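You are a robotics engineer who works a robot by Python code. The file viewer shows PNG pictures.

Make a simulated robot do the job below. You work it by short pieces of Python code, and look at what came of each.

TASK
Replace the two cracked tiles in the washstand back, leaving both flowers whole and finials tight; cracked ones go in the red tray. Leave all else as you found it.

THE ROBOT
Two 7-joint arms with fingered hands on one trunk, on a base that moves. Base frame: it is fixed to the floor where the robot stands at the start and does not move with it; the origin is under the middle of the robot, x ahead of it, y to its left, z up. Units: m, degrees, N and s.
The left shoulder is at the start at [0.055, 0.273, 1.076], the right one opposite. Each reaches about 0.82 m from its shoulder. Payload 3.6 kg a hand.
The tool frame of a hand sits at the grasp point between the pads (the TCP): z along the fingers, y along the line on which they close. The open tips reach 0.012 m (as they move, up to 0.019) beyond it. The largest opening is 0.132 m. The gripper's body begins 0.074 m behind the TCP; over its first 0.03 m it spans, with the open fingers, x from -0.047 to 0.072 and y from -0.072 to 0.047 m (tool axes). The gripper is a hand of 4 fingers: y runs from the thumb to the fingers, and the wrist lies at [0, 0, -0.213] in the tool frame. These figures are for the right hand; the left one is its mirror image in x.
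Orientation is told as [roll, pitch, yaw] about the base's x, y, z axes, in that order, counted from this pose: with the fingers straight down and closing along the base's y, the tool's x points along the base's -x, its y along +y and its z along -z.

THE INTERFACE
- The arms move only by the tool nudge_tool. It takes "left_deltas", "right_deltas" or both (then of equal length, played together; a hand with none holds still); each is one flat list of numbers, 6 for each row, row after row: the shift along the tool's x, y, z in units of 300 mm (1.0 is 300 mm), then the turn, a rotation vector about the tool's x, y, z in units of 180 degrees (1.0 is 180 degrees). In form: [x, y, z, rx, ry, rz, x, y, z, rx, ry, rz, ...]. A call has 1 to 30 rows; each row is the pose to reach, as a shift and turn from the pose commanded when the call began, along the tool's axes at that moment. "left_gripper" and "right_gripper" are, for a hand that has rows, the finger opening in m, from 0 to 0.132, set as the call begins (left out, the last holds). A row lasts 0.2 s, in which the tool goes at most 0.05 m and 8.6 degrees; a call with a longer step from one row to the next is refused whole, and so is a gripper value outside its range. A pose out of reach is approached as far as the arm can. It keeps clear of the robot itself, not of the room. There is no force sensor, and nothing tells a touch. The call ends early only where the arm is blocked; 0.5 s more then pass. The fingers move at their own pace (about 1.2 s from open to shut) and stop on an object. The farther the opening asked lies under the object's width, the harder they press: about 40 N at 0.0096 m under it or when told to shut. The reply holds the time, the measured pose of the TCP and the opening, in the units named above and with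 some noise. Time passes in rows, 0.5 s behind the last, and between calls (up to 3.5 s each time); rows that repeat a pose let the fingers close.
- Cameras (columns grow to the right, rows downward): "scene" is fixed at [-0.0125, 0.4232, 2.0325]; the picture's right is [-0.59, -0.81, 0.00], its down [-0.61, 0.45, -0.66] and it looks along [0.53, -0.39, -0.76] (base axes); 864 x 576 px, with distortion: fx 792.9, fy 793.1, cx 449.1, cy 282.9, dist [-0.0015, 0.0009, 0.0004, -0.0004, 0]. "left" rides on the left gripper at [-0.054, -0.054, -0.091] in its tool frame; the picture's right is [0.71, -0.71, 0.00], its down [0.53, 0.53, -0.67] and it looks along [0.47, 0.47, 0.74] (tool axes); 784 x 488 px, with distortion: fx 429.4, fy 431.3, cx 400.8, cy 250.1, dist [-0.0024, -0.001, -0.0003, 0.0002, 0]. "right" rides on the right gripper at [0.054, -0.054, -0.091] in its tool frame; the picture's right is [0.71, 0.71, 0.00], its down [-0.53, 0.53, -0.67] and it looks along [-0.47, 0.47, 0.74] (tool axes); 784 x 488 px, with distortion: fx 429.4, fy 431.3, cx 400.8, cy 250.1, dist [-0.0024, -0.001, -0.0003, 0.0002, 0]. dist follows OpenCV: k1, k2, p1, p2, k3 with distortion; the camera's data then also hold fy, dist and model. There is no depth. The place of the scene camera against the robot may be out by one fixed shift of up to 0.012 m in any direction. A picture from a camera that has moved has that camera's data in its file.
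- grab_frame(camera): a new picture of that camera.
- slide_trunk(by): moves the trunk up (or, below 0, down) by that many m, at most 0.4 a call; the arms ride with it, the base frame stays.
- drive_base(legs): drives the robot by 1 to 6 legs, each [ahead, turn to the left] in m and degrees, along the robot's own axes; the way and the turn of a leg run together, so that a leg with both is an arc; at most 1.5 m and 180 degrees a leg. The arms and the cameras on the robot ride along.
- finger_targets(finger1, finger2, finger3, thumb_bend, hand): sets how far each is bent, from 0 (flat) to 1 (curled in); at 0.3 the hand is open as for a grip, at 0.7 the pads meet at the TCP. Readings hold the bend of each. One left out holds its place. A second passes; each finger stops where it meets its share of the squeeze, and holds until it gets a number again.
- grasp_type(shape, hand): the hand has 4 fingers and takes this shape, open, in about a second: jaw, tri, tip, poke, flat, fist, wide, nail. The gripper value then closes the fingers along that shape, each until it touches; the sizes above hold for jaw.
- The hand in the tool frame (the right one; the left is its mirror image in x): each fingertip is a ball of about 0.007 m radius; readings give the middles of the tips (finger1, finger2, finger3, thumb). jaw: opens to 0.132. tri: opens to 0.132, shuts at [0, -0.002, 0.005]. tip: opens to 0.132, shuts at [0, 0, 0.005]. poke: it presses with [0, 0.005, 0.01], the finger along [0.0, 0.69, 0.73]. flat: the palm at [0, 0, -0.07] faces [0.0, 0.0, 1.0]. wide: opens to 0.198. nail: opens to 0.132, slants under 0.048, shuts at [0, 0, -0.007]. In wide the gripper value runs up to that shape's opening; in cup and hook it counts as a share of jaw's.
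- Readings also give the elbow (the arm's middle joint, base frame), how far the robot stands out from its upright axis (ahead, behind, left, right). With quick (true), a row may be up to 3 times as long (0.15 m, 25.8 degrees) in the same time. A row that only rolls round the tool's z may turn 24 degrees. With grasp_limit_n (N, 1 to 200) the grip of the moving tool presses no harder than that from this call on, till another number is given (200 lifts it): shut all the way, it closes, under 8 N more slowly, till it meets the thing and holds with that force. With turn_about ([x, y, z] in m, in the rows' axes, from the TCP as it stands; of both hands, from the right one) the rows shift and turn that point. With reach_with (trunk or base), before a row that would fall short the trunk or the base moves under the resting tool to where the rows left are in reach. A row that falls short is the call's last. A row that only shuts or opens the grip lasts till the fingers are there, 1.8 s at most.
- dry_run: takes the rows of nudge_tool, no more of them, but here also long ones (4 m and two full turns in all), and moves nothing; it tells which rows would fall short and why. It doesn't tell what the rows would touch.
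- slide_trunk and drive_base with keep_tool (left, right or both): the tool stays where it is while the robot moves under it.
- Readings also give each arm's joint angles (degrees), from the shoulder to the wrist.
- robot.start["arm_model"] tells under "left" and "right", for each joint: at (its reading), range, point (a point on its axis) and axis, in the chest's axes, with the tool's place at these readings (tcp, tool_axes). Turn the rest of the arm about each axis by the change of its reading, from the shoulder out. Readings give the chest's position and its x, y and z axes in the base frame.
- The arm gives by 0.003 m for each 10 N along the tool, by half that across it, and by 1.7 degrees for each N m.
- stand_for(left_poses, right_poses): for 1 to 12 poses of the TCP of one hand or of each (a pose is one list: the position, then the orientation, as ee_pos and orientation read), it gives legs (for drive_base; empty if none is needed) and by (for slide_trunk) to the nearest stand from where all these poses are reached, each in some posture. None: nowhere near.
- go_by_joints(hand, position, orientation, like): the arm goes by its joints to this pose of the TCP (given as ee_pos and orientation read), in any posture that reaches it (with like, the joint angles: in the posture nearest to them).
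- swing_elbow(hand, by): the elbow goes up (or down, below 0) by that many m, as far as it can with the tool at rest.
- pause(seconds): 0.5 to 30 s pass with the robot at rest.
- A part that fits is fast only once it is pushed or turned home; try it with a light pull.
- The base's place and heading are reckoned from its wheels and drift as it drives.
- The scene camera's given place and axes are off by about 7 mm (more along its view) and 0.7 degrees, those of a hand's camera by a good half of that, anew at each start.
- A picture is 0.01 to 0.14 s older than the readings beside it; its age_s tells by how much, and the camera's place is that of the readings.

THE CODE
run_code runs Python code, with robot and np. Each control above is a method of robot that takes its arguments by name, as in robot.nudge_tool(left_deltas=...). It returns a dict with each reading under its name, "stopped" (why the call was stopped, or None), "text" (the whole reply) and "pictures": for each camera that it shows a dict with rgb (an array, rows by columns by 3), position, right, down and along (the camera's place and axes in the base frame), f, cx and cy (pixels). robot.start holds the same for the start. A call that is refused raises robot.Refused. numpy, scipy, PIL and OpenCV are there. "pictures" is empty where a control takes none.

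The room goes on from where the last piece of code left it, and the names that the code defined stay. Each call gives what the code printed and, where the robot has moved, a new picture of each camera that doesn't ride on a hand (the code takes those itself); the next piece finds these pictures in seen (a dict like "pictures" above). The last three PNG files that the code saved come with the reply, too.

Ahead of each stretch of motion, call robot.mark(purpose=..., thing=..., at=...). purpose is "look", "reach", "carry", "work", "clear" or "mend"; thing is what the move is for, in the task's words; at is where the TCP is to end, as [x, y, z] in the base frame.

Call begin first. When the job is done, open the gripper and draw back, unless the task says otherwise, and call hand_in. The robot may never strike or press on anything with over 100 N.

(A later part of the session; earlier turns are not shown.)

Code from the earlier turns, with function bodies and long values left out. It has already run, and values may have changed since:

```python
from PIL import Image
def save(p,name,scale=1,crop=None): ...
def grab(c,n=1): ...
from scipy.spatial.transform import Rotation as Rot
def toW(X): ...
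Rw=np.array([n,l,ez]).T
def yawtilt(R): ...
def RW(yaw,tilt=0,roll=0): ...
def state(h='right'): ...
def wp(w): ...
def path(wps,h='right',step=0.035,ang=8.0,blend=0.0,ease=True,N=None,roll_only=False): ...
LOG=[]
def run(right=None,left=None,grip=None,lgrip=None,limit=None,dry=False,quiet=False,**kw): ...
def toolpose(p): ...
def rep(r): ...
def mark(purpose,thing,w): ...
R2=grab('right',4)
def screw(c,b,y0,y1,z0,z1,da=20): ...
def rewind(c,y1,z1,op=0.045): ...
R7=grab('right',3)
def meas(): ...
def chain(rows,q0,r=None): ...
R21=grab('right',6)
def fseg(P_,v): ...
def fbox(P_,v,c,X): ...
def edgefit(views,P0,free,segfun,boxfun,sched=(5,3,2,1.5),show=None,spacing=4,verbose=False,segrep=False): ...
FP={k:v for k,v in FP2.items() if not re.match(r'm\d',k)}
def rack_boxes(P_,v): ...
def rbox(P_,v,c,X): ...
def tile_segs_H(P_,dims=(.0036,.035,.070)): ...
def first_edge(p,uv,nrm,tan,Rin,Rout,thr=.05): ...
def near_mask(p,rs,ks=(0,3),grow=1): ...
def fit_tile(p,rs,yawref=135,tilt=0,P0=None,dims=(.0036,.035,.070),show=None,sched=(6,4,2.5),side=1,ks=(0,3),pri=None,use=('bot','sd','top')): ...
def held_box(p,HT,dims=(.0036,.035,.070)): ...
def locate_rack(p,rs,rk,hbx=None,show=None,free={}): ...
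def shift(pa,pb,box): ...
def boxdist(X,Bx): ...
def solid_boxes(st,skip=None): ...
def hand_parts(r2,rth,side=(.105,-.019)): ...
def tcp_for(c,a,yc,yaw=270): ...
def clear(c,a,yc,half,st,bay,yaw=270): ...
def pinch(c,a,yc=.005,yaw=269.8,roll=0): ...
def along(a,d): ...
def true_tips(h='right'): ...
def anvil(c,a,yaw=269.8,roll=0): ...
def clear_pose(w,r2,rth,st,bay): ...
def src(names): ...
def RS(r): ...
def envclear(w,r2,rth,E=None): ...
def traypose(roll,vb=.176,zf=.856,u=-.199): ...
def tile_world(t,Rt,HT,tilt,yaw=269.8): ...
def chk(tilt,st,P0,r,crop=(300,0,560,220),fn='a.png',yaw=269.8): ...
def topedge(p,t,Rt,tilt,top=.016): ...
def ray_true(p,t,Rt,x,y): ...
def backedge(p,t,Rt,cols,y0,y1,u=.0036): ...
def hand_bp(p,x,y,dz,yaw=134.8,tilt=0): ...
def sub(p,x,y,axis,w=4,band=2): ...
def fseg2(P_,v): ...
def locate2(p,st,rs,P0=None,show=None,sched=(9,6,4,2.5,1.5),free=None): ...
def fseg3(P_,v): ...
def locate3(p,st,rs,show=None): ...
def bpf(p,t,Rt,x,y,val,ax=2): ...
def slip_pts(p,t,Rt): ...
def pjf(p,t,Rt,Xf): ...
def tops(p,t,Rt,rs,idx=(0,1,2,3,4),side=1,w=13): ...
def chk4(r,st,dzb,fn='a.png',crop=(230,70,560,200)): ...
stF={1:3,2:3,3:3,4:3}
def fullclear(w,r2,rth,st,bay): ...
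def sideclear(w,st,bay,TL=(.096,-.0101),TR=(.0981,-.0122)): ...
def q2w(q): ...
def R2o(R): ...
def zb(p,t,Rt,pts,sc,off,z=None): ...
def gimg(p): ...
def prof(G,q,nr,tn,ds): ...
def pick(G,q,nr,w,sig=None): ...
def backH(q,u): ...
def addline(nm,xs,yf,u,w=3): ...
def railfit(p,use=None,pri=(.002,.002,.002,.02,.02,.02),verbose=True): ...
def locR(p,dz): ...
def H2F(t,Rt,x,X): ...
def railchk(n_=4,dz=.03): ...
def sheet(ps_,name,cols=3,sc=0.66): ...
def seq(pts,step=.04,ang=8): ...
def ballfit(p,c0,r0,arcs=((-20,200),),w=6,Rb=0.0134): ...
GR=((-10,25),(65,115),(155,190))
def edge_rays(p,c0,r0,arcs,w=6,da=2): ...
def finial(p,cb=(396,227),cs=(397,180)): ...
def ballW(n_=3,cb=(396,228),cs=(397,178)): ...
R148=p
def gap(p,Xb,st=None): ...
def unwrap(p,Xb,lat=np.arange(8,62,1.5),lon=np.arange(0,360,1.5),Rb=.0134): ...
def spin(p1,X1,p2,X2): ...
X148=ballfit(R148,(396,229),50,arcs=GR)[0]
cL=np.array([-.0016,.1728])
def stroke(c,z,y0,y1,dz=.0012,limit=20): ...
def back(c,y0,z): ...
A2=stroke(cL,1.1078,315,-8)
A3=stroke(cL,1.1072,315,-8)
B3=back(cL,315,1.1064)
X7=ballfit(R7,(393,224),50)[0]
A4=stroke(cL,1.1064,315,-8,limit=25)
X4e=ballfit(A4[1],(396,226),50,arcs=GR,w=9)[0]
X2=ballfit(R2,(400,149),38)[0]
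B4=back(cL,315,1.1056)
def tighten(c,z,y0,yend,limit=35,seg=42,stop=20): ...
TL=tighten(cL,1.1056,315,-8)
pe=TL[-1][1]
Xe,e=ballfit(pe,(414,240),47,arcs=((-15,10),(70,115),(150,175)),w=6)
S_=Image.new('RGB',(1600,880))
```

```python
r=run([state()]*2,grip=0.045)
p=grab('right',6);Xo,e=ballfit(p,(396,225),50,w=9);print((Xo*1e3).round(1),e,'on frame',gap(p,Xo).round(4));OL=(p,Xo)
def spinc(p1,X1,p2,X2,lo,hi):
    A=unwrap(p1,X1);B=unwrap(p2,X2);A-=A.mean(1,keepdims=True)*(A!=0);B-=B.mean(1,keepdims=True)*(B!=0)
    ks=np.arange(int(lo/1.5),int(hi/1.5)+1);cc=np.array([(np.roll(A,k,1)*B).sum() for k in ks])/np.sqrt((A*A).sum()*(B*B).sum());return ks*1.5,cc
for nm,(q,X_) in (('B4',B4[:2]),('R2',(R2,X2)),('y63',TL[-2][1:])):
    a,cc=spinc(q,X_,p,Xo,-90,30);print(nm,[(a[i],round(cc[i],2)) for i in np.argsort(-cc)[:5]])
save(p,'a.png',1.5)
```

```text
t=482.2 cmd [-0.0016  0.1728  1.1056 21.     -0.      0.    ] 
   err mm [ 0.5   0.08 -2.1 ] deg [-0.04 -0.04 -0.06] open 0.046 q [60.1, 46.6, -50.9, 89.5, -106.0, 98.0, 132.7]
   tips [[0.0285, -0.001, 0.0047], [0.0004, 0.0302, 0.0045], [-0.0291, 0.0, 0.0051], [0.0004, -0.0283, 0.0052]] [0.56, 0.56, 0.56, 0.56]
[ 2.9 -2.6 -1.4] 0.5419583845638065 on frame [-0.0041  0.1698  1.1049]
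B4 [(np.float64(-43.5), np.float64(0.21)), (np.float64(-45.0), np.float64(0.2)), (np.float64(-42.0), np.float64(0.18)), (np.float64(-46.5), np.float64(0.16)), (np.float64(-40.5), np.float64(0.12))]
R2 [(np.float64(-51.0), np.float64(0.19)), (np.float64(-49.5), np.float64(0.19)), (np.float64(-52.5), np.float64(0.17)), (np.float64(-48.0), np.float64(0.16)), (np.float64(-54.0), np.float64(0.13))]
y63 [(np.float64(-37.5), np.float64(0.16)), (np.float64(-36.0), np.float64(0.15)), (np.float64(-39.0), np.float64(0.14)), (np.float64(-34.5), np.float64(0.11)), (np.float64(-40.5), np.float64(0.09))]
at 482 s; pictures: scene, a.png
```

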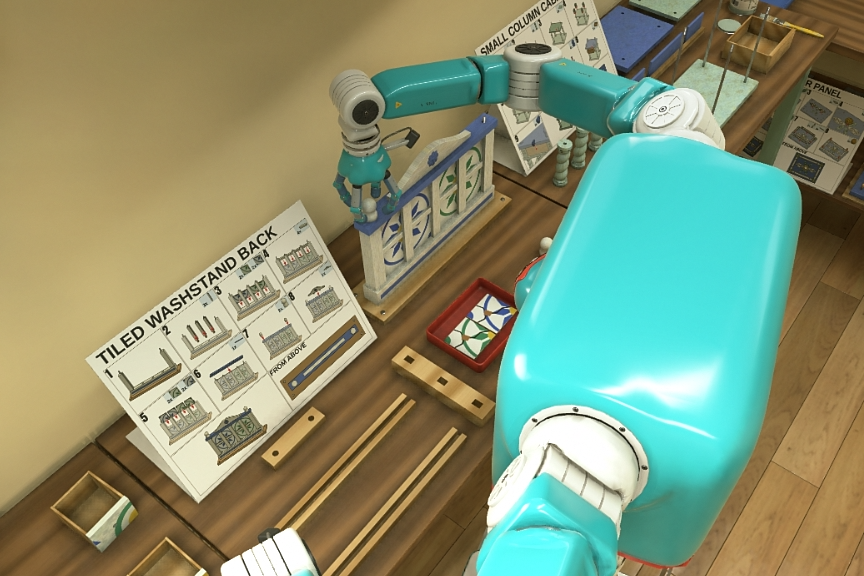

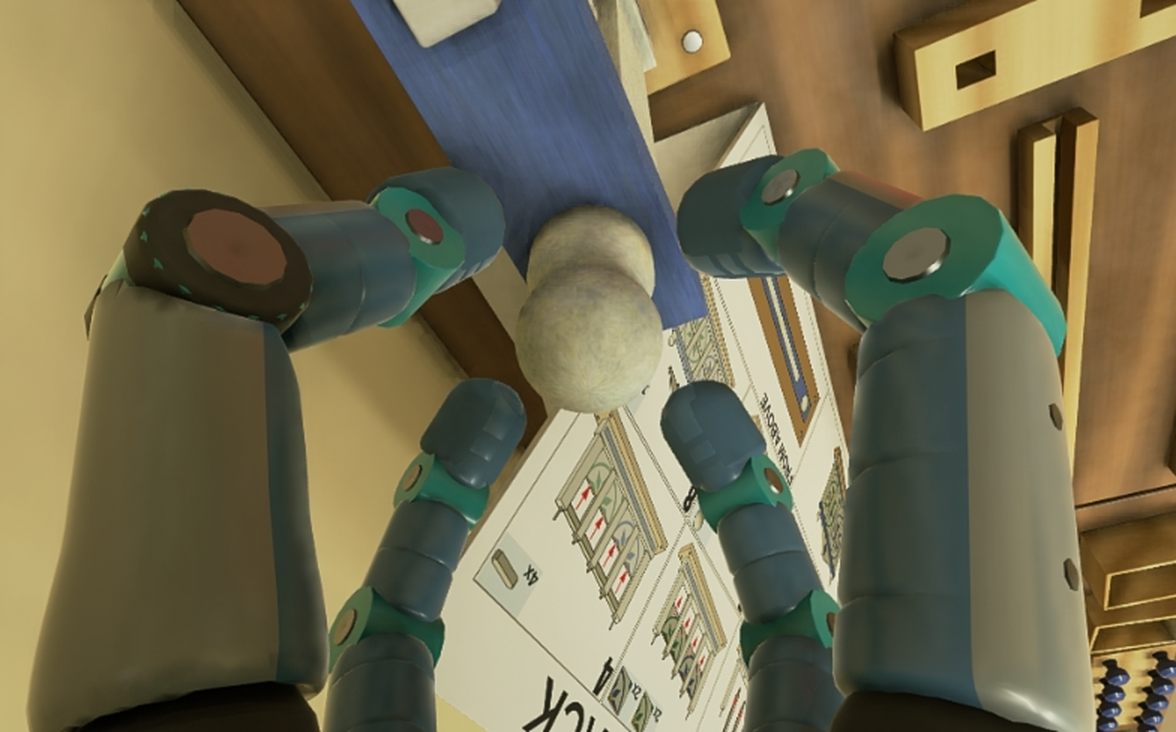

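```python
Xo,e=ballfit(p,(393,226),48.5,w=2.5);print((Xo*1e3).round(1),e,'on frame',gap(p,Xo).round(4));OL=(p,Xo)
def top3(q,X_,p,Xo,lo=-90,hi=30):
    a,cc=spinc(q,X_,p,Xo,lo,hi);i=cc.argmax();j=np.clip(i,1,len(cc)-2);dd=.5*(cc[j-1]-cc[j+1])/(cc[j-1]-2*cc[j]+cc[j+1]);return round(float(a[j]+1.5*dd),1),round(float(cc[i]),2)
for nm,(q,X_) in (('B4',B4[:2]),('R2',(R2,X2)),('y63',TL[-2][1:])): print(nm,top3(q,X_,p,Xo))
print((RW(21)@Xo*1e3).round(1))
```

```text
[-1.   0.2  3.7] 0.048226510902648484 on frame [-0.0016  0.1737  1.0998]
B4 (-41.3, 0.42)
R2 (-48.3, 0.3)
y63 (-34.5, 0.28)
[ 0.8  0.5 -3.7]
at 482 s; pictures: none, as the robot has not moved
```

```python
cc_=cL+np.array([.0005,.0003])
r=run([wp((cc_[0],cc_[1],1.1056,21))],grip=0,limit=45,quiet=True);print(r['right_opening'])
r=run(screw(cc_,(0,0),21,-3,1.1056,1.1056,da=8))
pq=grab('right',4)
r=run([state()]*2,grip=0.05)
p=grab('right',6);save(p,'a.png',1.5);save(pq,'b.png',1.5)
Xn,e=ballfit(p,(395,226),48.5,w=4);print((Xn*1e3).round(1),e,'on frame',gap(p,Xn).round(4))
print('spin (hand turned -24)',top3(OL[0],OL[1],p,Xn,-60,10),'vs R2',top3(R2,X2,p,Xn,-120,0));OL2=(p,Xn)
```

```text
0.0219
t=485.3 cmd [-0.0011  0.1731  1.1056 -3.     -0.      0.    ] 
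   err mm [ 0.9  -2.24 -1.46] deg [ 0.84 -0.27 -0.11] open 0.0218 q [59.2, 45.7, -49.0, 88.9, -107.1, 99.4, 154.9]
   tips [[0.018, -0.0005, 0.004], [-0.0004, 0.017, 0.0044], [-0.0138, -0.0005, 0.0051], [0.0006, -0.0155, 0.0036]] [0.64, 0.64, 0.66, 0.63]
t=487.4 cmd [-0.0011  0.1731  1.1056 -3.     -0.      0.    ] 
   err mm [ 0.25 -0.95 -2.39] deg [-0.07 -0.18 -0.01] open 0.0506 q [59.1, 45.7, -48.9, 89.2, -107.2, 99.3, 156.0]
   tips [[0.0308, 0.0003, 0.0054], [-0.0002, 0.0318, 0.005], [-0.0323, 0.0002, 0.0057], [0.0, -0.0318, 0.0053]] [0.55, 0.55, 0.55, 0.55]
[0.2 0.4 3.4] 0.05401343610381658 on frame [-0.0021  0.1725  1.0996]
spin (hand turned -24) (-23.8, 0.42) vs R2 (-16.0, 0.29)
at 487 s; pictures: scene, a.png, b.png
```

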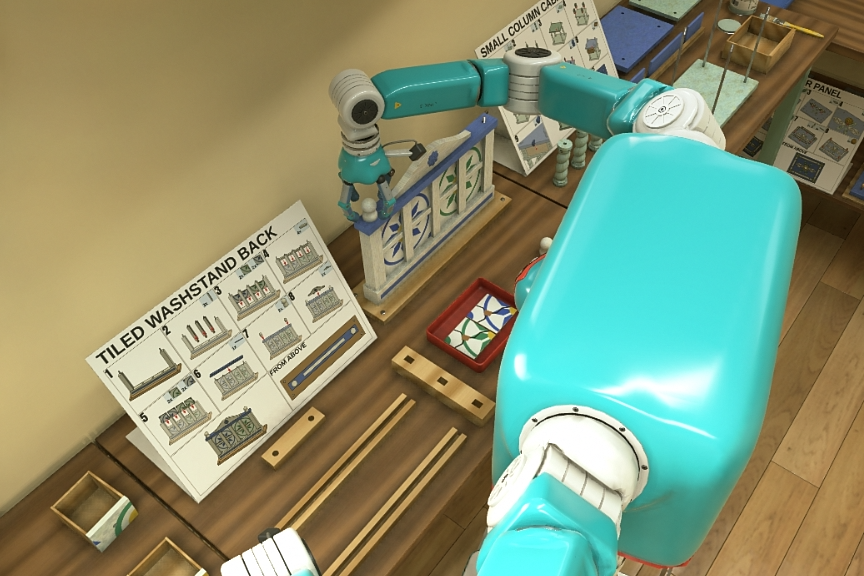

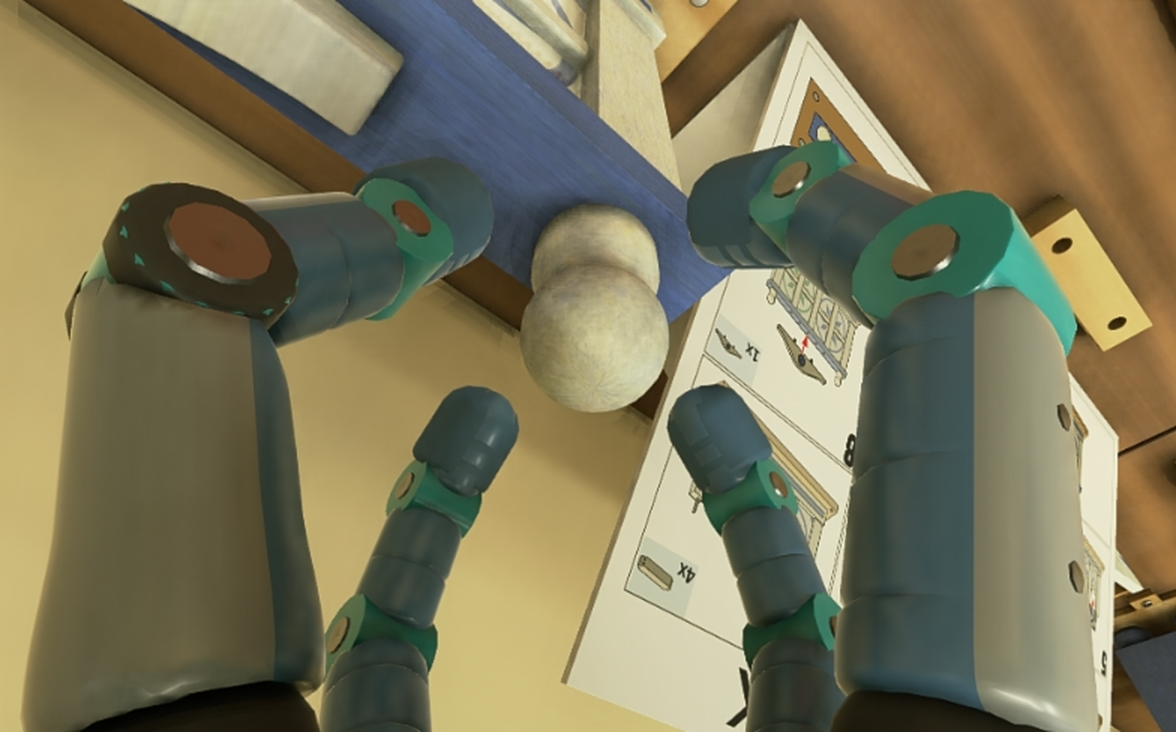

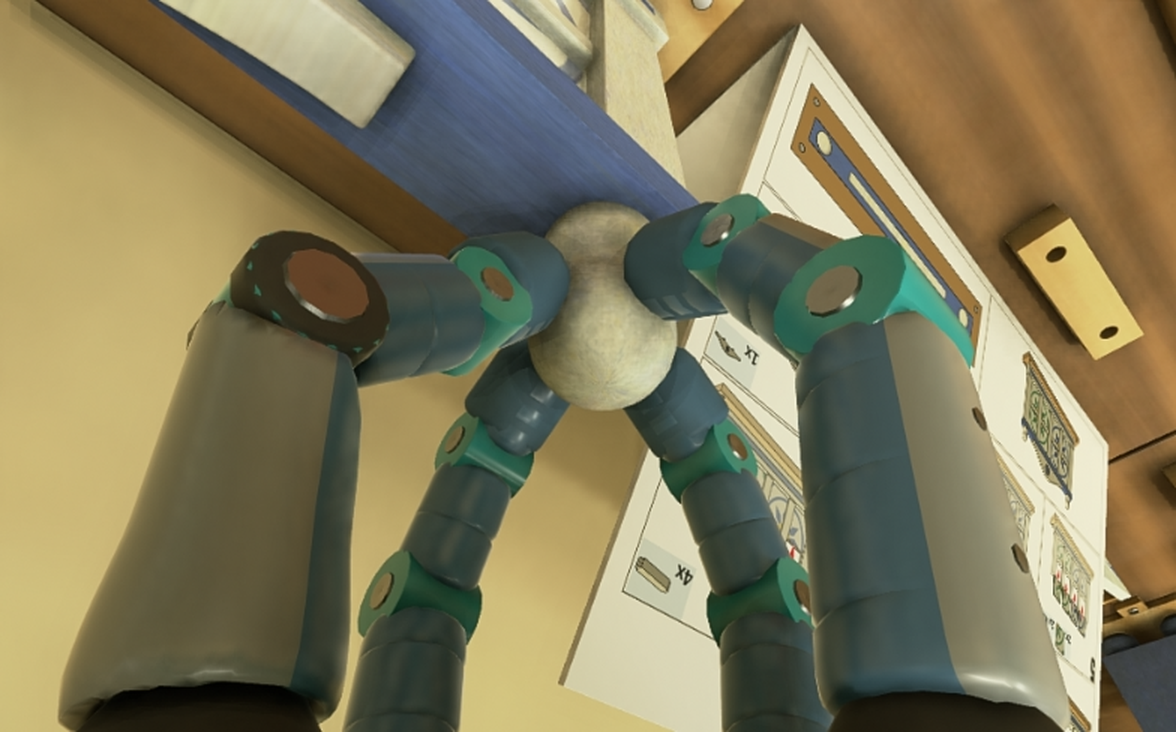

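```python
s=state()
mark('clear','left finial',(s[0],s[1],1.145))
wA=[(s[0],s[1],1.148,8),(-.11,.11,1.14,50),(-.19,-.11,1.06,110),(-.189,-.1238,.915,135)]
pr=path(wA,step=.04,ang=8.4,blend=[.012,.07,.07]);print(len(pr));print(np.round(np.array(pr)[:,:4],3))
d=run(pr,dry=True)
if 'every row' in d['text']:
    mark('reach','right finial',(-.189,-.1238,.881))
    r=run(pr,grip=0.05)
    p=grab('right',3);X,e=ballfit(p,(394,155),42,w=9);t,Rt=toolpose(p);print((X*1e3).round(1),e,toW(t+Rt@X).round(4));save(p,'a.png',1.5)
```

```text
19
[[ -0.001   0.173   1.121   0.973]
 [ -0.005   0.171   1.146   8.92 ]
 [ -0.024   0.16    1.146  16.867]
 [ -0.045   0.148   1.145  24.813]
 [ -0.065   0.136   1.143  32.76 ]
 [ -0.084   0.121   1.14   40.707]
 [ -0.101   0.103   1.136  48.653]
 [ -0.116   0.082   1.129  56.6  ]
 [ -0.129   0.056   1.12   64.547]
 [ -0.14    0.028   1.11   72.493]
 [ -0.151  -0.002   1.099  80.44 ]
 [ -0.161  -0.031   1.089  88.387]
 [ -0.172  -0.059   1.078  96.333]
 [ -0.18   -0.084   1.061 104.28 ]
 [ -0.187  -0.104   1.036 112.227]
 [ -0.189  -0.115   1.002 119.972]
 [ -0.189  -0.119   0.964 126.557]
 [ -0.189  -0.123   0.926 133.052]
 [ -0.189  -0.124   0.915 135.   ]]
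19 every row is in reach
t=491.8 cmd [ -0.189   -0.1238   0.915  135.      -0.       0.    ] 
   err mm [-0.26 -0.47 -3.18] deg [ 0.05 -0.09  0.15] open 0.0506 q [8.2, 86.9, -53.5, 112.9, -114.9, 50.3, 5.6]
   tips [[0.0308, 0.0003, 0.0054], [-0.0002, 0.0318, 0.005], [-0.0323, 0.0002, 0.0057], [0.0, -0.0318, 0.0053]] [0.55, 0.55, 0.55, 0.55]
[-0.8  1.9 37.5] 0.22323113721195964 [-0.1913 -0.125   0.8743]
at 492 s; pictures: scene, a.png
```

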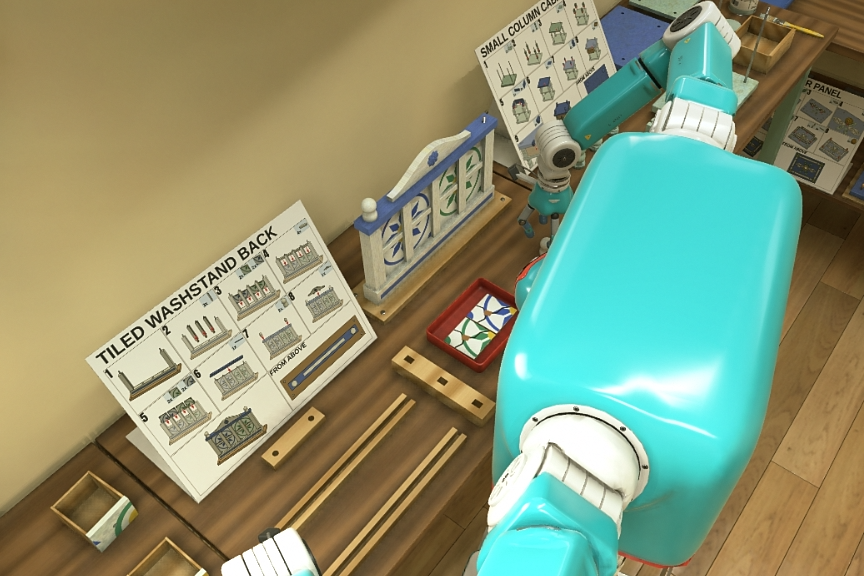

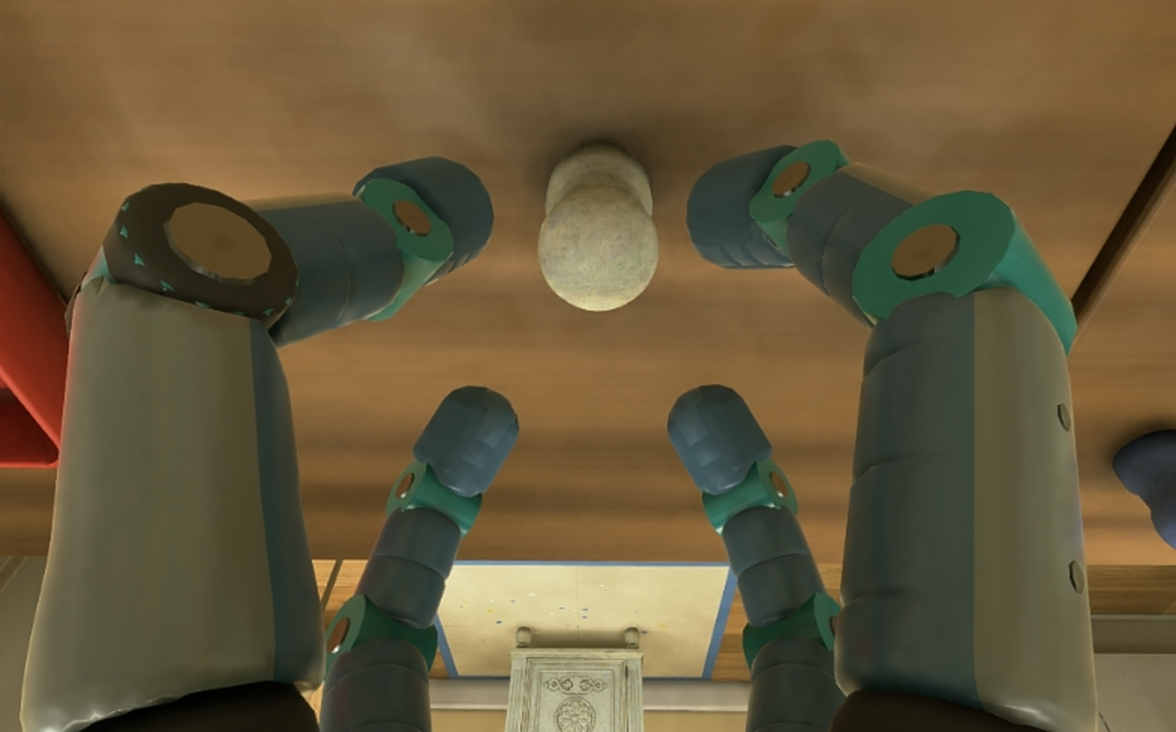

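```python
X,e=ballfit(p,(399,167),40,w=4);print((X*1e3).round(1),e,toW(t+Rt@X).round(4))
off=RW(135)@X;tg=state()[:3]+off;print(tg)
zt_=float(np.clip(tg[2]+.0042,.880,.8835))
r=run([wp((tg[0],tg[1],z,135)) for z in (.904,.893,.885,zt_)])
p=grab('right',2);X,e=ballfit(p,(396,225),50,w=9);print((X*1e3).round(1),e)
if abs(X[0])<.0025 and abs(X[1])<.0025 and abs(X[2]-.004)<.002:
    r=run([state()],grip=0,limit=20)
    p=grab('right',3);Xb,bot=finial(p,(396,227),(397,178))
save(p,'a.png',1.5)
```

```text
[-1.2  2.5 37.5] 0.04250109518208478 [-0.1919 -0.1251  0.8743]
[-0.1916 -0.1247  0.8775]
t=493.0 cmd [ -0.1916  -0.1247   0.8817 135.      -0.       0.    ] 
   err mm [-1.04 -2.06 -1.19] deg [-0.07 -0.07  0.04] open 0.0506 q [8.6, 82.9, -56.7, 108.6, -118.0, 48.2, 5.8]
   tips [[0.0308, 0.0003, 0.0054], [-0.0002, 0.0318, 0.005], [-0.0323, 0.0002, 0.0057], [0.0, -0.0318, 0.0053]] [0.55, 0.55, 0.55, 0.55]
[ 0.8 -1.6  4.3] 0.062085578781730794
t=494.5 cmd [ -0.1916  -0.1247   0.8817 135.      -0.       0.    ] 
   err mm [-0.84 -1.91 -0.73] deg [-0.06 -0.04  0.04] open 0.0224 q [8.6, 82.9, -56.7, 108.7, -118.0, 48.3, 5.8]
   tips [[0.0201, -0.0007, 0.0058], [0.0001, 0.0196, 0.0057], [-0.0171, -0.0009, 0.0057], [0.0008, -0.0185, 0.0057]] [0.62, 0.62, 0.63, 0.63]
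ball [0.4 0.8 4.6] lean deg (tool x,y) [-0.4  1. ] bottom [ 0.2  1.3 31.6] res 0.58
at 495 s; pictures: scene, a.png
```

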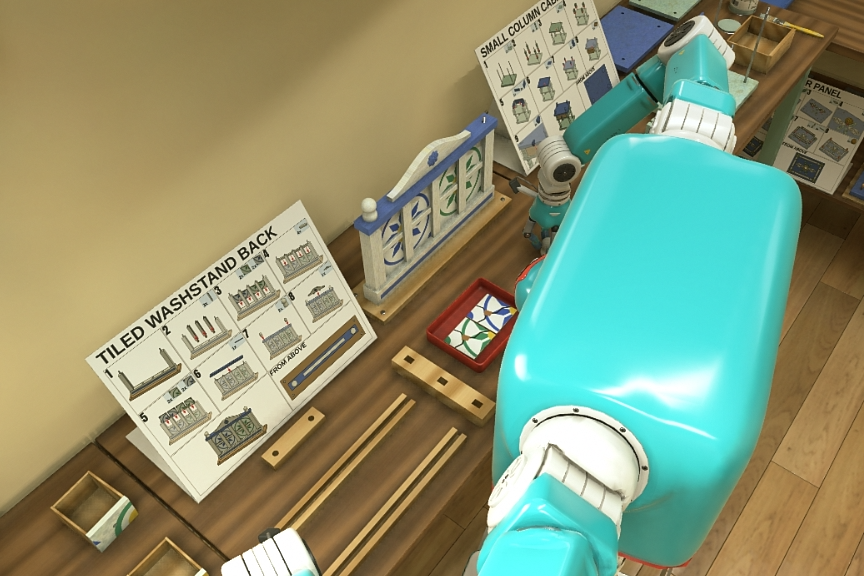

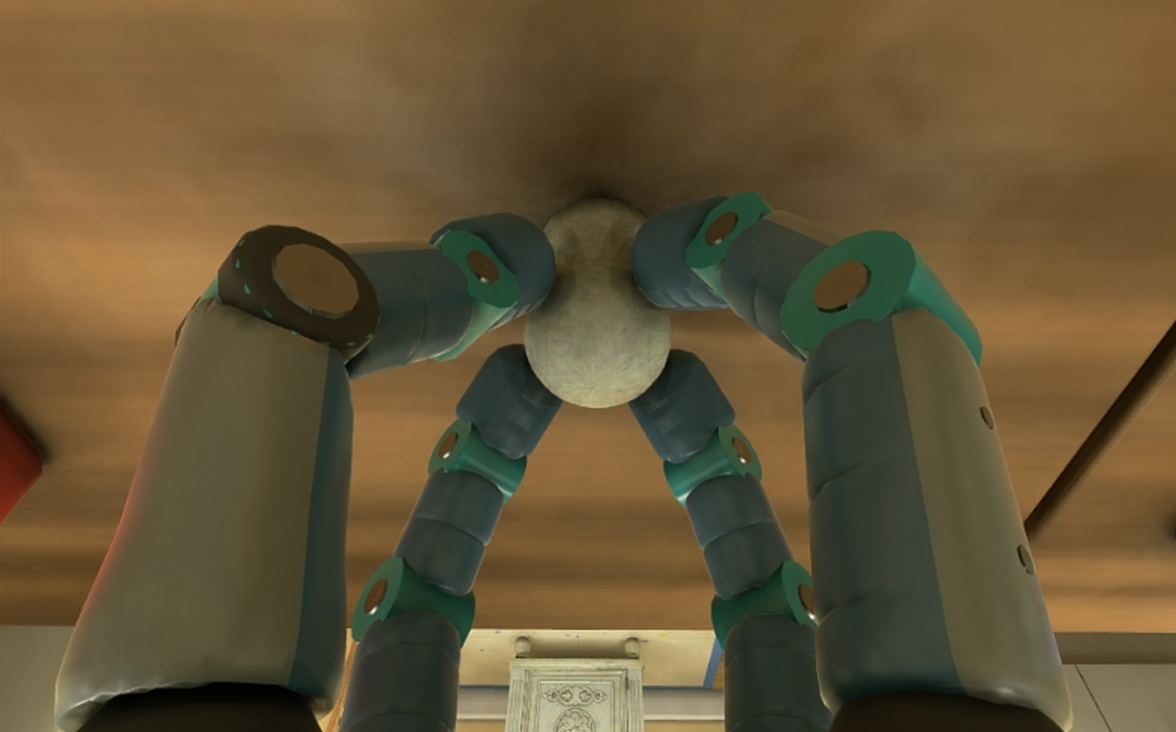

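```python
Xb,bot=finial(p,(399,224),(398,172))
s=state();cR=np.array([-.0030,-.1596])
mark('carry','right finial',(cR[0],cR[1],1.11))
wA=[(s[0],s[1],.93,140),(-.185,-.13,1.10,200),(-.10,-.15,1.165,235),(cR[0],cR[1],1.16,266),(cR[0],cR[1],1.148,272)]
pr=path(wA,step=.04,ang=8.4,blend=[.02,.05,.04,.006]);print(len(pr));print(np.round(np.array(pr)[:,:4],3))
C=chain(pr,LOG[-1]['right_joint angles']);print(C[-1].round(0))
d=run(pr,dry=True)
if 'every row' in d['text']:
    r=run(pr+[pr[-1]])
    p=grab('right',4);R160=p;Xb,bot=finial(p,(399,224),(398,172))
    S_=Image.new('RGB',(1600,880))
    for i,q in enumerate((R21,p)): S_.paste(Image.fromarray(q['rgb']).crop((300,70,500,290)).resize((800,880),Image.LANCZOS),(800*i,0))
    S_.save('b.png')
```

```text
ball [0.5 0.8 4.6] lean deg (tool x,y) [1.  1.5] bottom [ 0.9  1.5 31.6] res 0.54
18
[[ -0.192  -0.125   0.902 137.067]
 [ -0.191  -0.125   0.939 143.66 ]
 [ -0.19   -0.126   0.964 152.048]
 [ -0.189  -0.126   0.988 160.436]
 [ -0.188  -0.127   1.012 168.825]
 [ -0.188  -0.128   1.035 177.213]
 [ -0.186  -0.129   1.059 185.601]
 [ -0.181  -0.13    1.081 193.989]
 [ -0.172  -0.133   1.101 202.378]
 [ -0.158  -0.136   1.12  210.766]
 [ -0.138  -0.141   1.136 219.154]
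 [ -0.118  -0.146   1.15  227.542]
 [ -0.095  -0.15    1.159 235.931]
 [ -0.071  -0.153   1.163 244.319]
 [ -0.045  -0.155   1.162 252.707]
 [ -0.018  -0.158   1.161 261.095]
 [ -0.003  -0.16    1.153 269.484]
 [ -0.003  -0.16    1.148 272.   ]]
[  40.   87.  -40.   86.  -88.   88. -159.    0.]
18 every row is in reach
t=498.8 cmd [ -0.003   -0.1596   1.148  272.      -0.       0.    ] 
   err mm [ 0.5  -0.36 -4.05] deg [ 0.06 -0.04  0.23] open 0.0197 q [38.4, 87.5, -38.3, 85.9, -88.2, 88.1, -159.5]
   tips [[0.017, 0.0004, 0.0045], [-0.0001, 0.0174, 0.0062], [-0.0165, -0.0003, 0.005], [0.0, -0.0173, 0.0053]] [0.64, 0.63, 0.65, 0.64]
ball [1.  0.4 3.3] lean deg (tool x,y) [ 1.4 -0.5] bottom [ 1.7  0.2 30.3] res 0.06
at 499 s; pictures: scene, b.png
```

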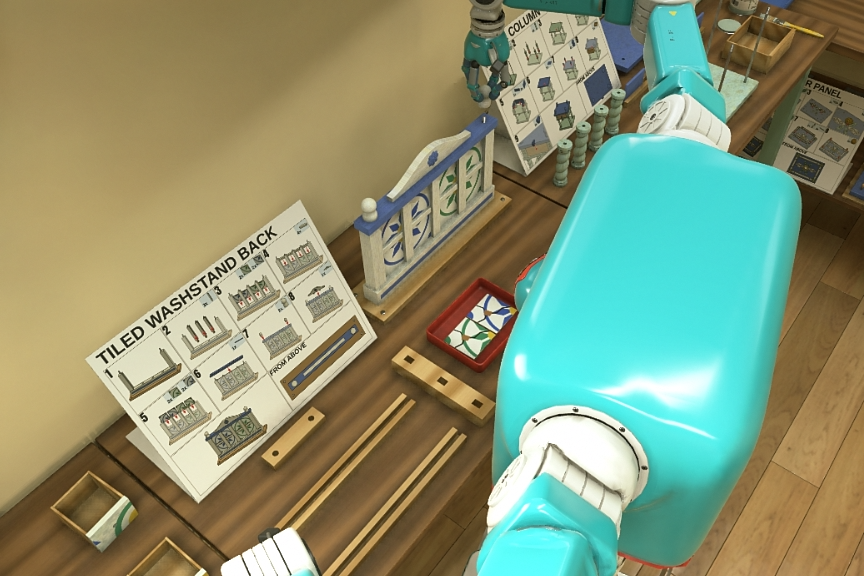

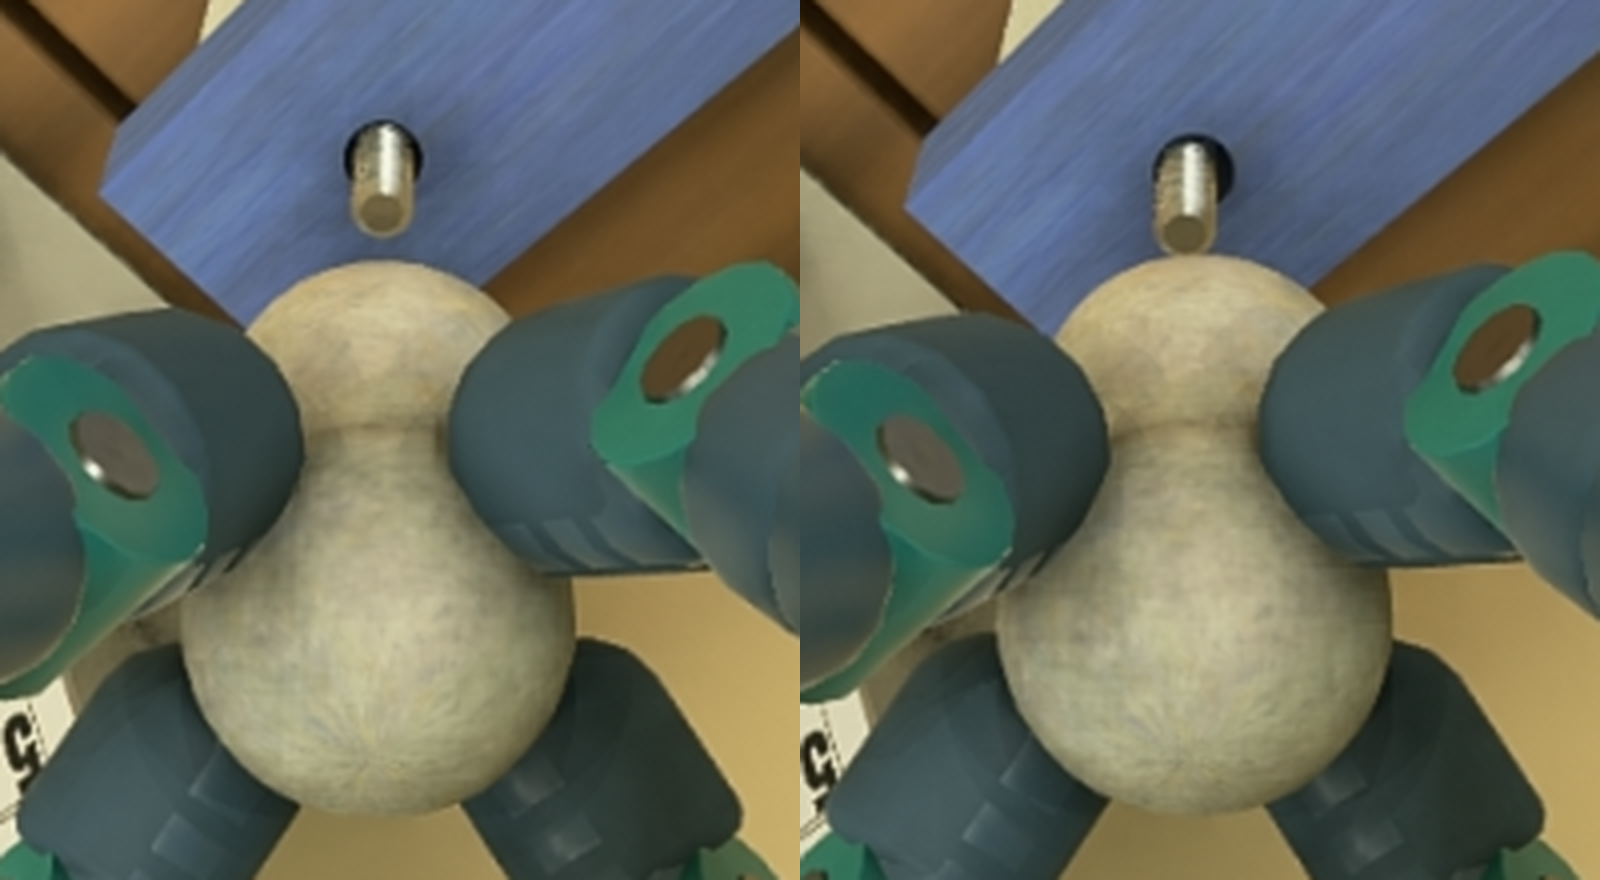

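```python
def locF(p):
    v=dict(p=p,st=dict(stF,rail=0,railon=1),rs=RS(LOG[-1]));P_,dn=edgefit([v],FP,{},fseg,fbox,sched=(4,2.5,1.5))
    t,Rt=toolpose(p);t=toW(t)+dn[0,:3];Rt=Rot.from_rotvec(dn[0,3:]).as_matrix()@Rw.T@Rt;return t,Rt
for q,xy,bt in ((R21,(395.4,122.6),finial(R21,(396,225),(396,174))[1]),(R160,(395.9,126.9),bot)):
    t0=toW(toolpose(q)[0]);t,Rt=locF(q);st_=bpf(q,t,Rt,*xy,1.084)
    print('reading',t0.round(4),'fit',t.round(4),'stud',st_.round(4),'finial bottom',(t+Rt@bt).round(4),'need',((st_-t-Rt@bt)*1e3).round(1))
    s2=hand_bp(q,*xy,1.084-t0[2],yaw=272);print('   by reading: need',((s2-RW(272)@bt)*1e3).round(1))
print([meas().round(4) for i in range(3)])
```

```text
ball [-0.2  0.   3.7] lean deg (tool x,y) [ 0.7 -0.2] bottom [ 0.2 -0.1 30.7] res 0.05
reading [-0.0037 -0.1597  1.1479] fit [-0.0027 -0.1596  1.1479] stud [-0.0001 -0.1658  1.084 ] finial bottom [-0.0028 -0.1593  1.1172] need [  2.7  -6.5 -33.2]
   by reading: need [ -0.3  -0.4 -33.2]
reading [-0.0025 -0.16    1.1439] fit [-0.0034 -0.1594  1.1433] stud [-0.0011 -0.1649  1.084 ] finial bottom [-0.0032 -0.1576  1.113 ] need [  2.2  -7.4 -29. ]
   by reading: need [ -0.6  -1.5 -29.7]
[array([-0.0025, -0.16  ,  1.1439]), array([-0.0025, -0.16  ,  1.1439]), array([-0.0025, -0.16  ,  1.1439])]
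at 499 s; pictures: none, as the robot has not moved
```

```python
c1=np.array([-.0035,-.1607])
r=run([wp((c1[0],c1[1],z,272)) for z in (1.137,1.125,1.119,1.116,1.113,1.1105)])
p=grab('right',4);R161=p;Xb,bot=finial(p,(399,225),(398,173));t,Rt=toolpose(p);print('ball W',toW(t+Rt@Xb).round(4),'on frame',gap(p,Xb).round(4));save(p,'a.png',1.5)
```

```text
t=500.6 cmd [ -0.0035  -0.1607   1.1105 272.      -0.       0.    ] 
   err mm [-0.96 -0.54 -2.58] deg [-0.   -0.06 -0.1 ] open 0.0203 q [35.7, 85.3, -39.8, 85.4, -90.4, 84.1, -159.4]
   tips [[0.017, 0.0004, 0.0045], [0.0006, 0.0164, 0.0046], [-0.0165, -0.0003, 0.005], [0.0, -0.0173, 0.0053]] [0.64, 0.64, 0.65, 0.64]
ball [0.8 0.4 3.4] lean deg (tool x,y) [ 0.6 -0.3] bottom [ 1.1  0.3 30.4] res 0.06
ball W [-0.0041 -0.1604  1.1045] on frame [-0.0035 -0.1595  1.104 ]
at 501 s; pictures: scene, a.png
```

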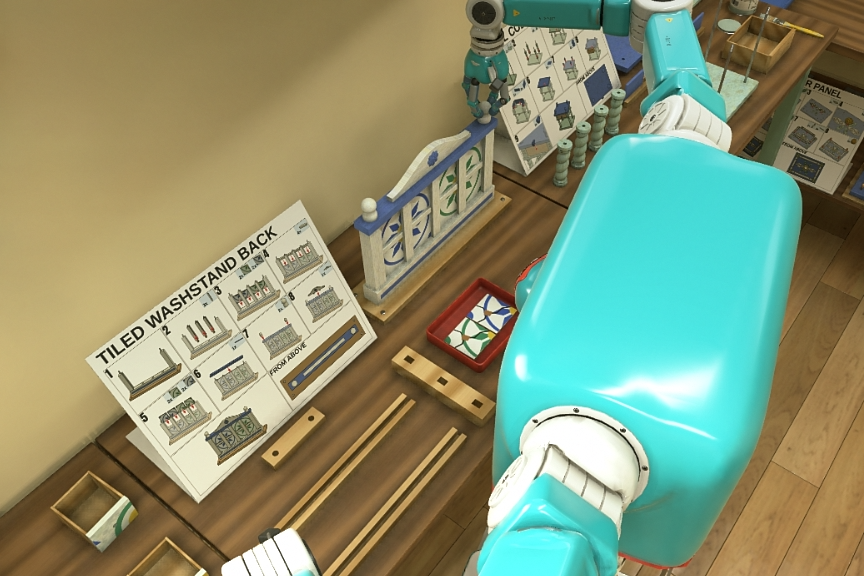

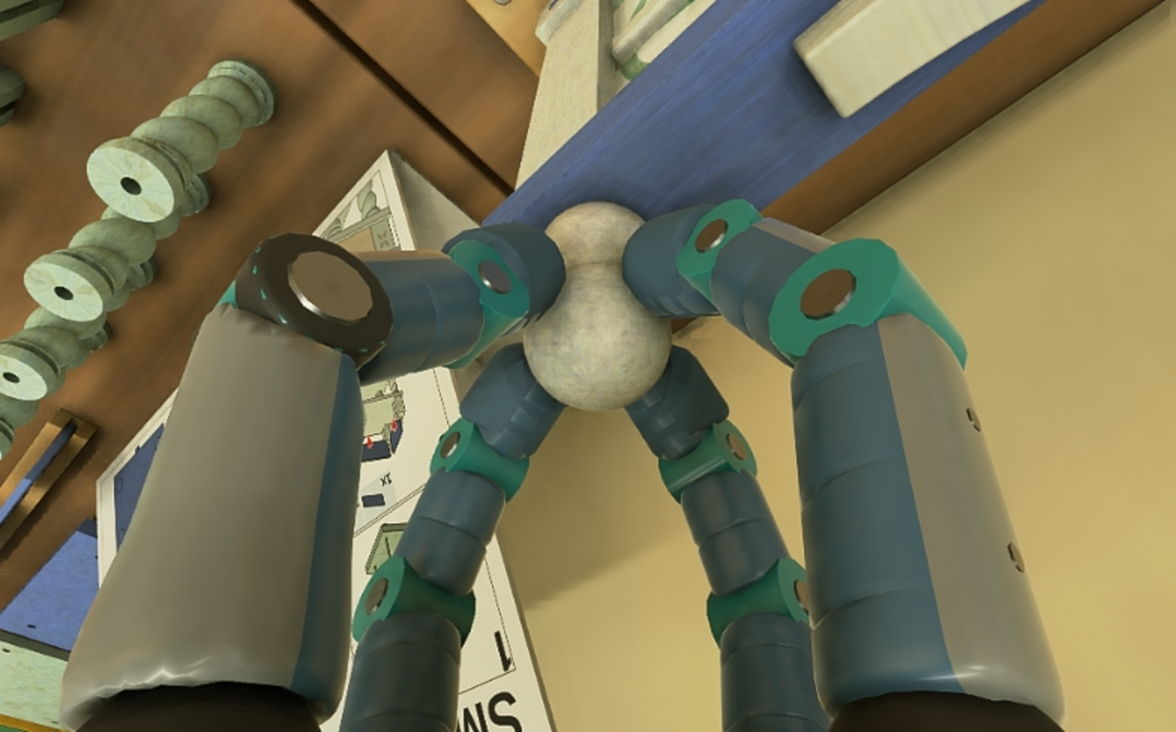

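```python
cR=np.array([-.0030,-.1598])
mark('work','right finial',(cR[0],cR[1],1.105))
r=run([wp((-.0032,-.1602,1.109,272))]+screw(cR,(0,0),272,-50,1.1088,1.1070,da=21))
p1=grab('right',4);X1,_=ballfit(p1,(397,226),50,arcs=GR,w=7);print((X1*1e3).round(1),'slip',spin(R161,Xb,p1,X1),'on frame',gap(p1,X1).round(4))
def back(c,y0,z):
    r=rewind(c,y0,z);p=grab('right',4);Xb,e=ballfit(p,(396,225),49,w=7);g=gap(p,Xb);print('  open: ball in hand',(Xb*1e3).round(1),round(e,2),'ball on frame',g.round(4),'q',r['right_joint angles']);return p,Xb,g
C1=back(cR,272,1.1085);save(C1[0],'a.png',1.5)
```

```text
t=504.5 cmd [ -0.003   -0.1598   1.107  -50.      -0.       0.    ] 
   err mm [-1.24 -1.22 -1.28] deg [-0.07 -0.04  0.23] open 0.0206 q [37.2, 86.2, -41.9, 85.5, -89.2, 83.2, 162.7]
   tips [[0.017, 0.0004, 0.0045], [0.0006, 0.0164, 0.0046], [-0.0161, 0.0002, 0.0045], [0.0, -0.0173, 0.0053]] [0.64, 0.64, 0.65, 0.64]
[0.1 0.8 3.2] slip (np.float64(0.0), np.float64(0.66), np.float64(0.07)) on frame [-0.0026 -0.1603  1.102 ]
  open: ball in hand [-0.2 -0.1  3.7] 0.05 ball on frame [-0.0027 -0.1604  1.1024] q [36.8, 86.0, -41.3, 85.6, -89.5, 83.5, -159.4]
at 509 s; pictures: scene, a.png
```

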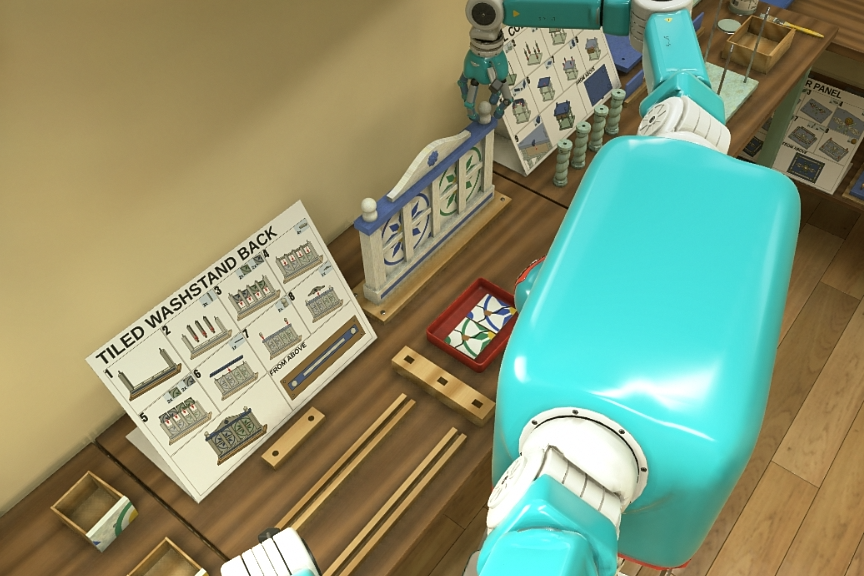

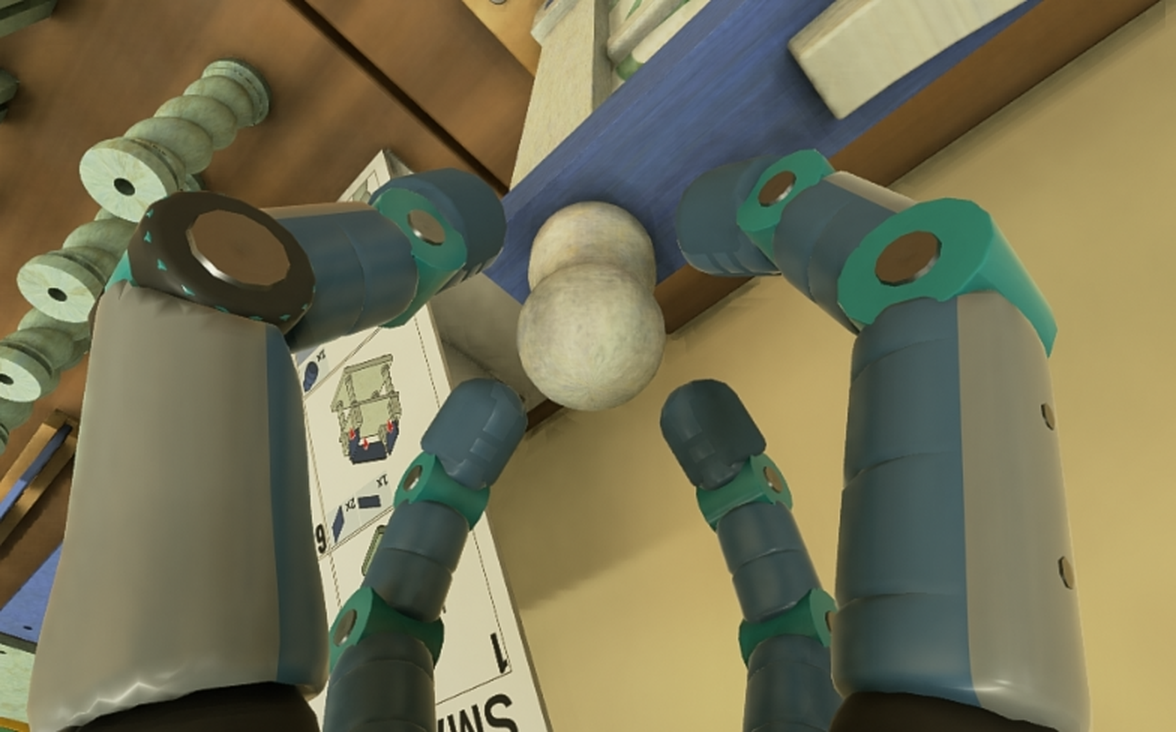

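```python
D2=stroke(cR,1.1085,272,-50,dz=.001)
C2=back(cR,272,1.1076)
if C2[2][2]>1.1008:
    D3=stroke(cR,1.1076,272,-50,dz=.001)
    C3=back(cR,272,1.1068)
    print('spin in rewind',spin(D3[1],ballfit(D3[1],(396,226),50,arcs=GR,w=9)[0],C3[0],C3[1]))
    save(C3[0],'a.png',1.5)
```

```text
t 515.1 open 0.0216 ball in hand [-0.  -0.1  2.4] [-0.3  0.2  2.8] slip (np.float64(0.0), np.float64(0.63), np.float64(0.1)) ball W [-0.0032 -0.1607  1.1035] q [36.7, 85.6, -41.0, 85.3, -89.9, 84.0, 163.1] None
  open: ball in hand [-1.   0.1  4.2] 0.11 ball on frame [-0.0031 -0.16    1.1018] q [36.7, 85.8, -41.0, 85.6, -89.8, 83.6, -159.2]
t 525.8 open 0.0228 ball in hand [-0.6 -0.1  3.5] [-0.4 -0.1  3. ] slip (np.float64(1.5), np.float64(0.69), np.float64(0.12)) ball W [-0.0034 -0.16    1.1017] q [36.2, 85.5, -41.3, 85.5, -90.0, 82.8, 162.7] None
  open: ball in hand [ 0.2 -0.5  3.8] 0.07 ball on frame [-0.0031 -0.16    1.101 ] q [36.5, 85.6, -41.6, 85.4, -90.1, 82.9, -159.2]
spin in rewind (np.float64(321.0), np.float64(0.27), np.float64(0.21))
at 530 s; pictures: scene, a.png
```

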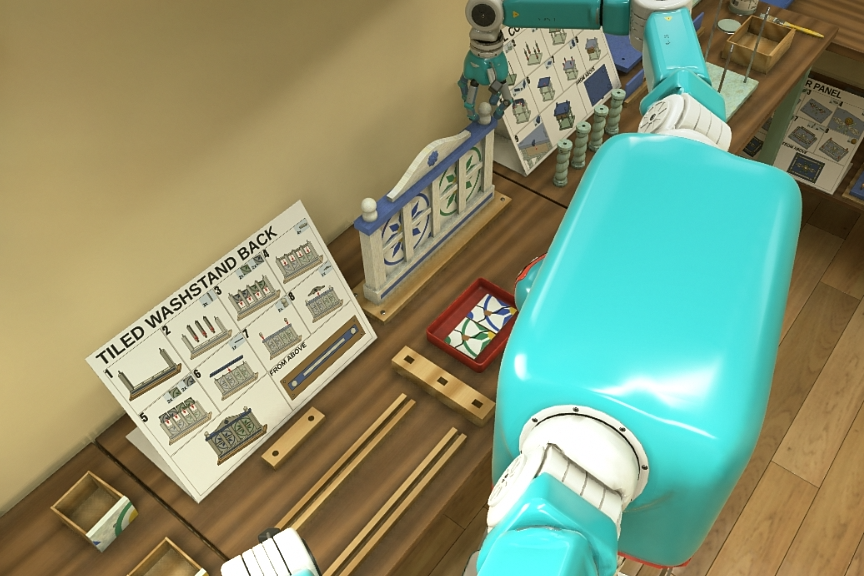

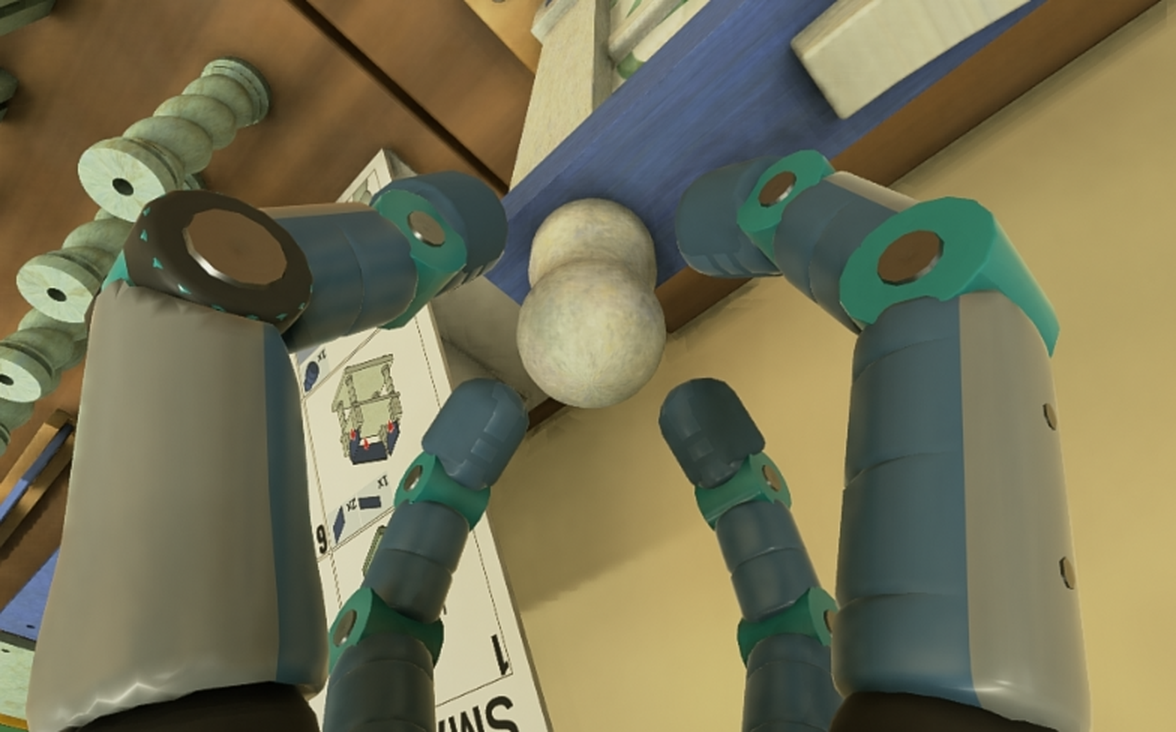

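```python
D4=stroke(cR,1.1068,272,-50,dz=.001)
X_=ballfit(D4[1],(396,226),50,arcs=GR,w=9)[0];sp=spin(C3[0],C3[1],D4[1],X_);print(sp,'on frame',gap(D4[1],X_).round(4))
if abs((sp[0]+180)%360-180)<10:
    C4=back(cR,272,1.1062);save(C4[0],'a.png',1.5)
else: save(D4[1],'a.png',1.5)
```

```text
t 535.7 open 0.0222 ball in hand [ 0.1 -0.7  3.4] [-0.1 -0.5  3.4] slip (np.float64(358.5), np.float64(0.66), np.float64(0.11)) ball W [-0.0036 -0.1614  1.1005] q [35.7, 85.2, -40.5, 85.2, -90.2, 83.1, 162.7] None
(np.float64(357.0), np.float64(0.52), np.float64(0.16)) on frame [-0.0027 -0.1603  1.0994]
  open: ball in hand [0.4 0.2 4.6] 0.07 ball on frame [-0.0033 -0.1598  1.1006] q [36.3, 85.5, -41.2, 85.3, -90.0, 83.1, -159.6]
at 540 s; pictures: scene, a.png
```

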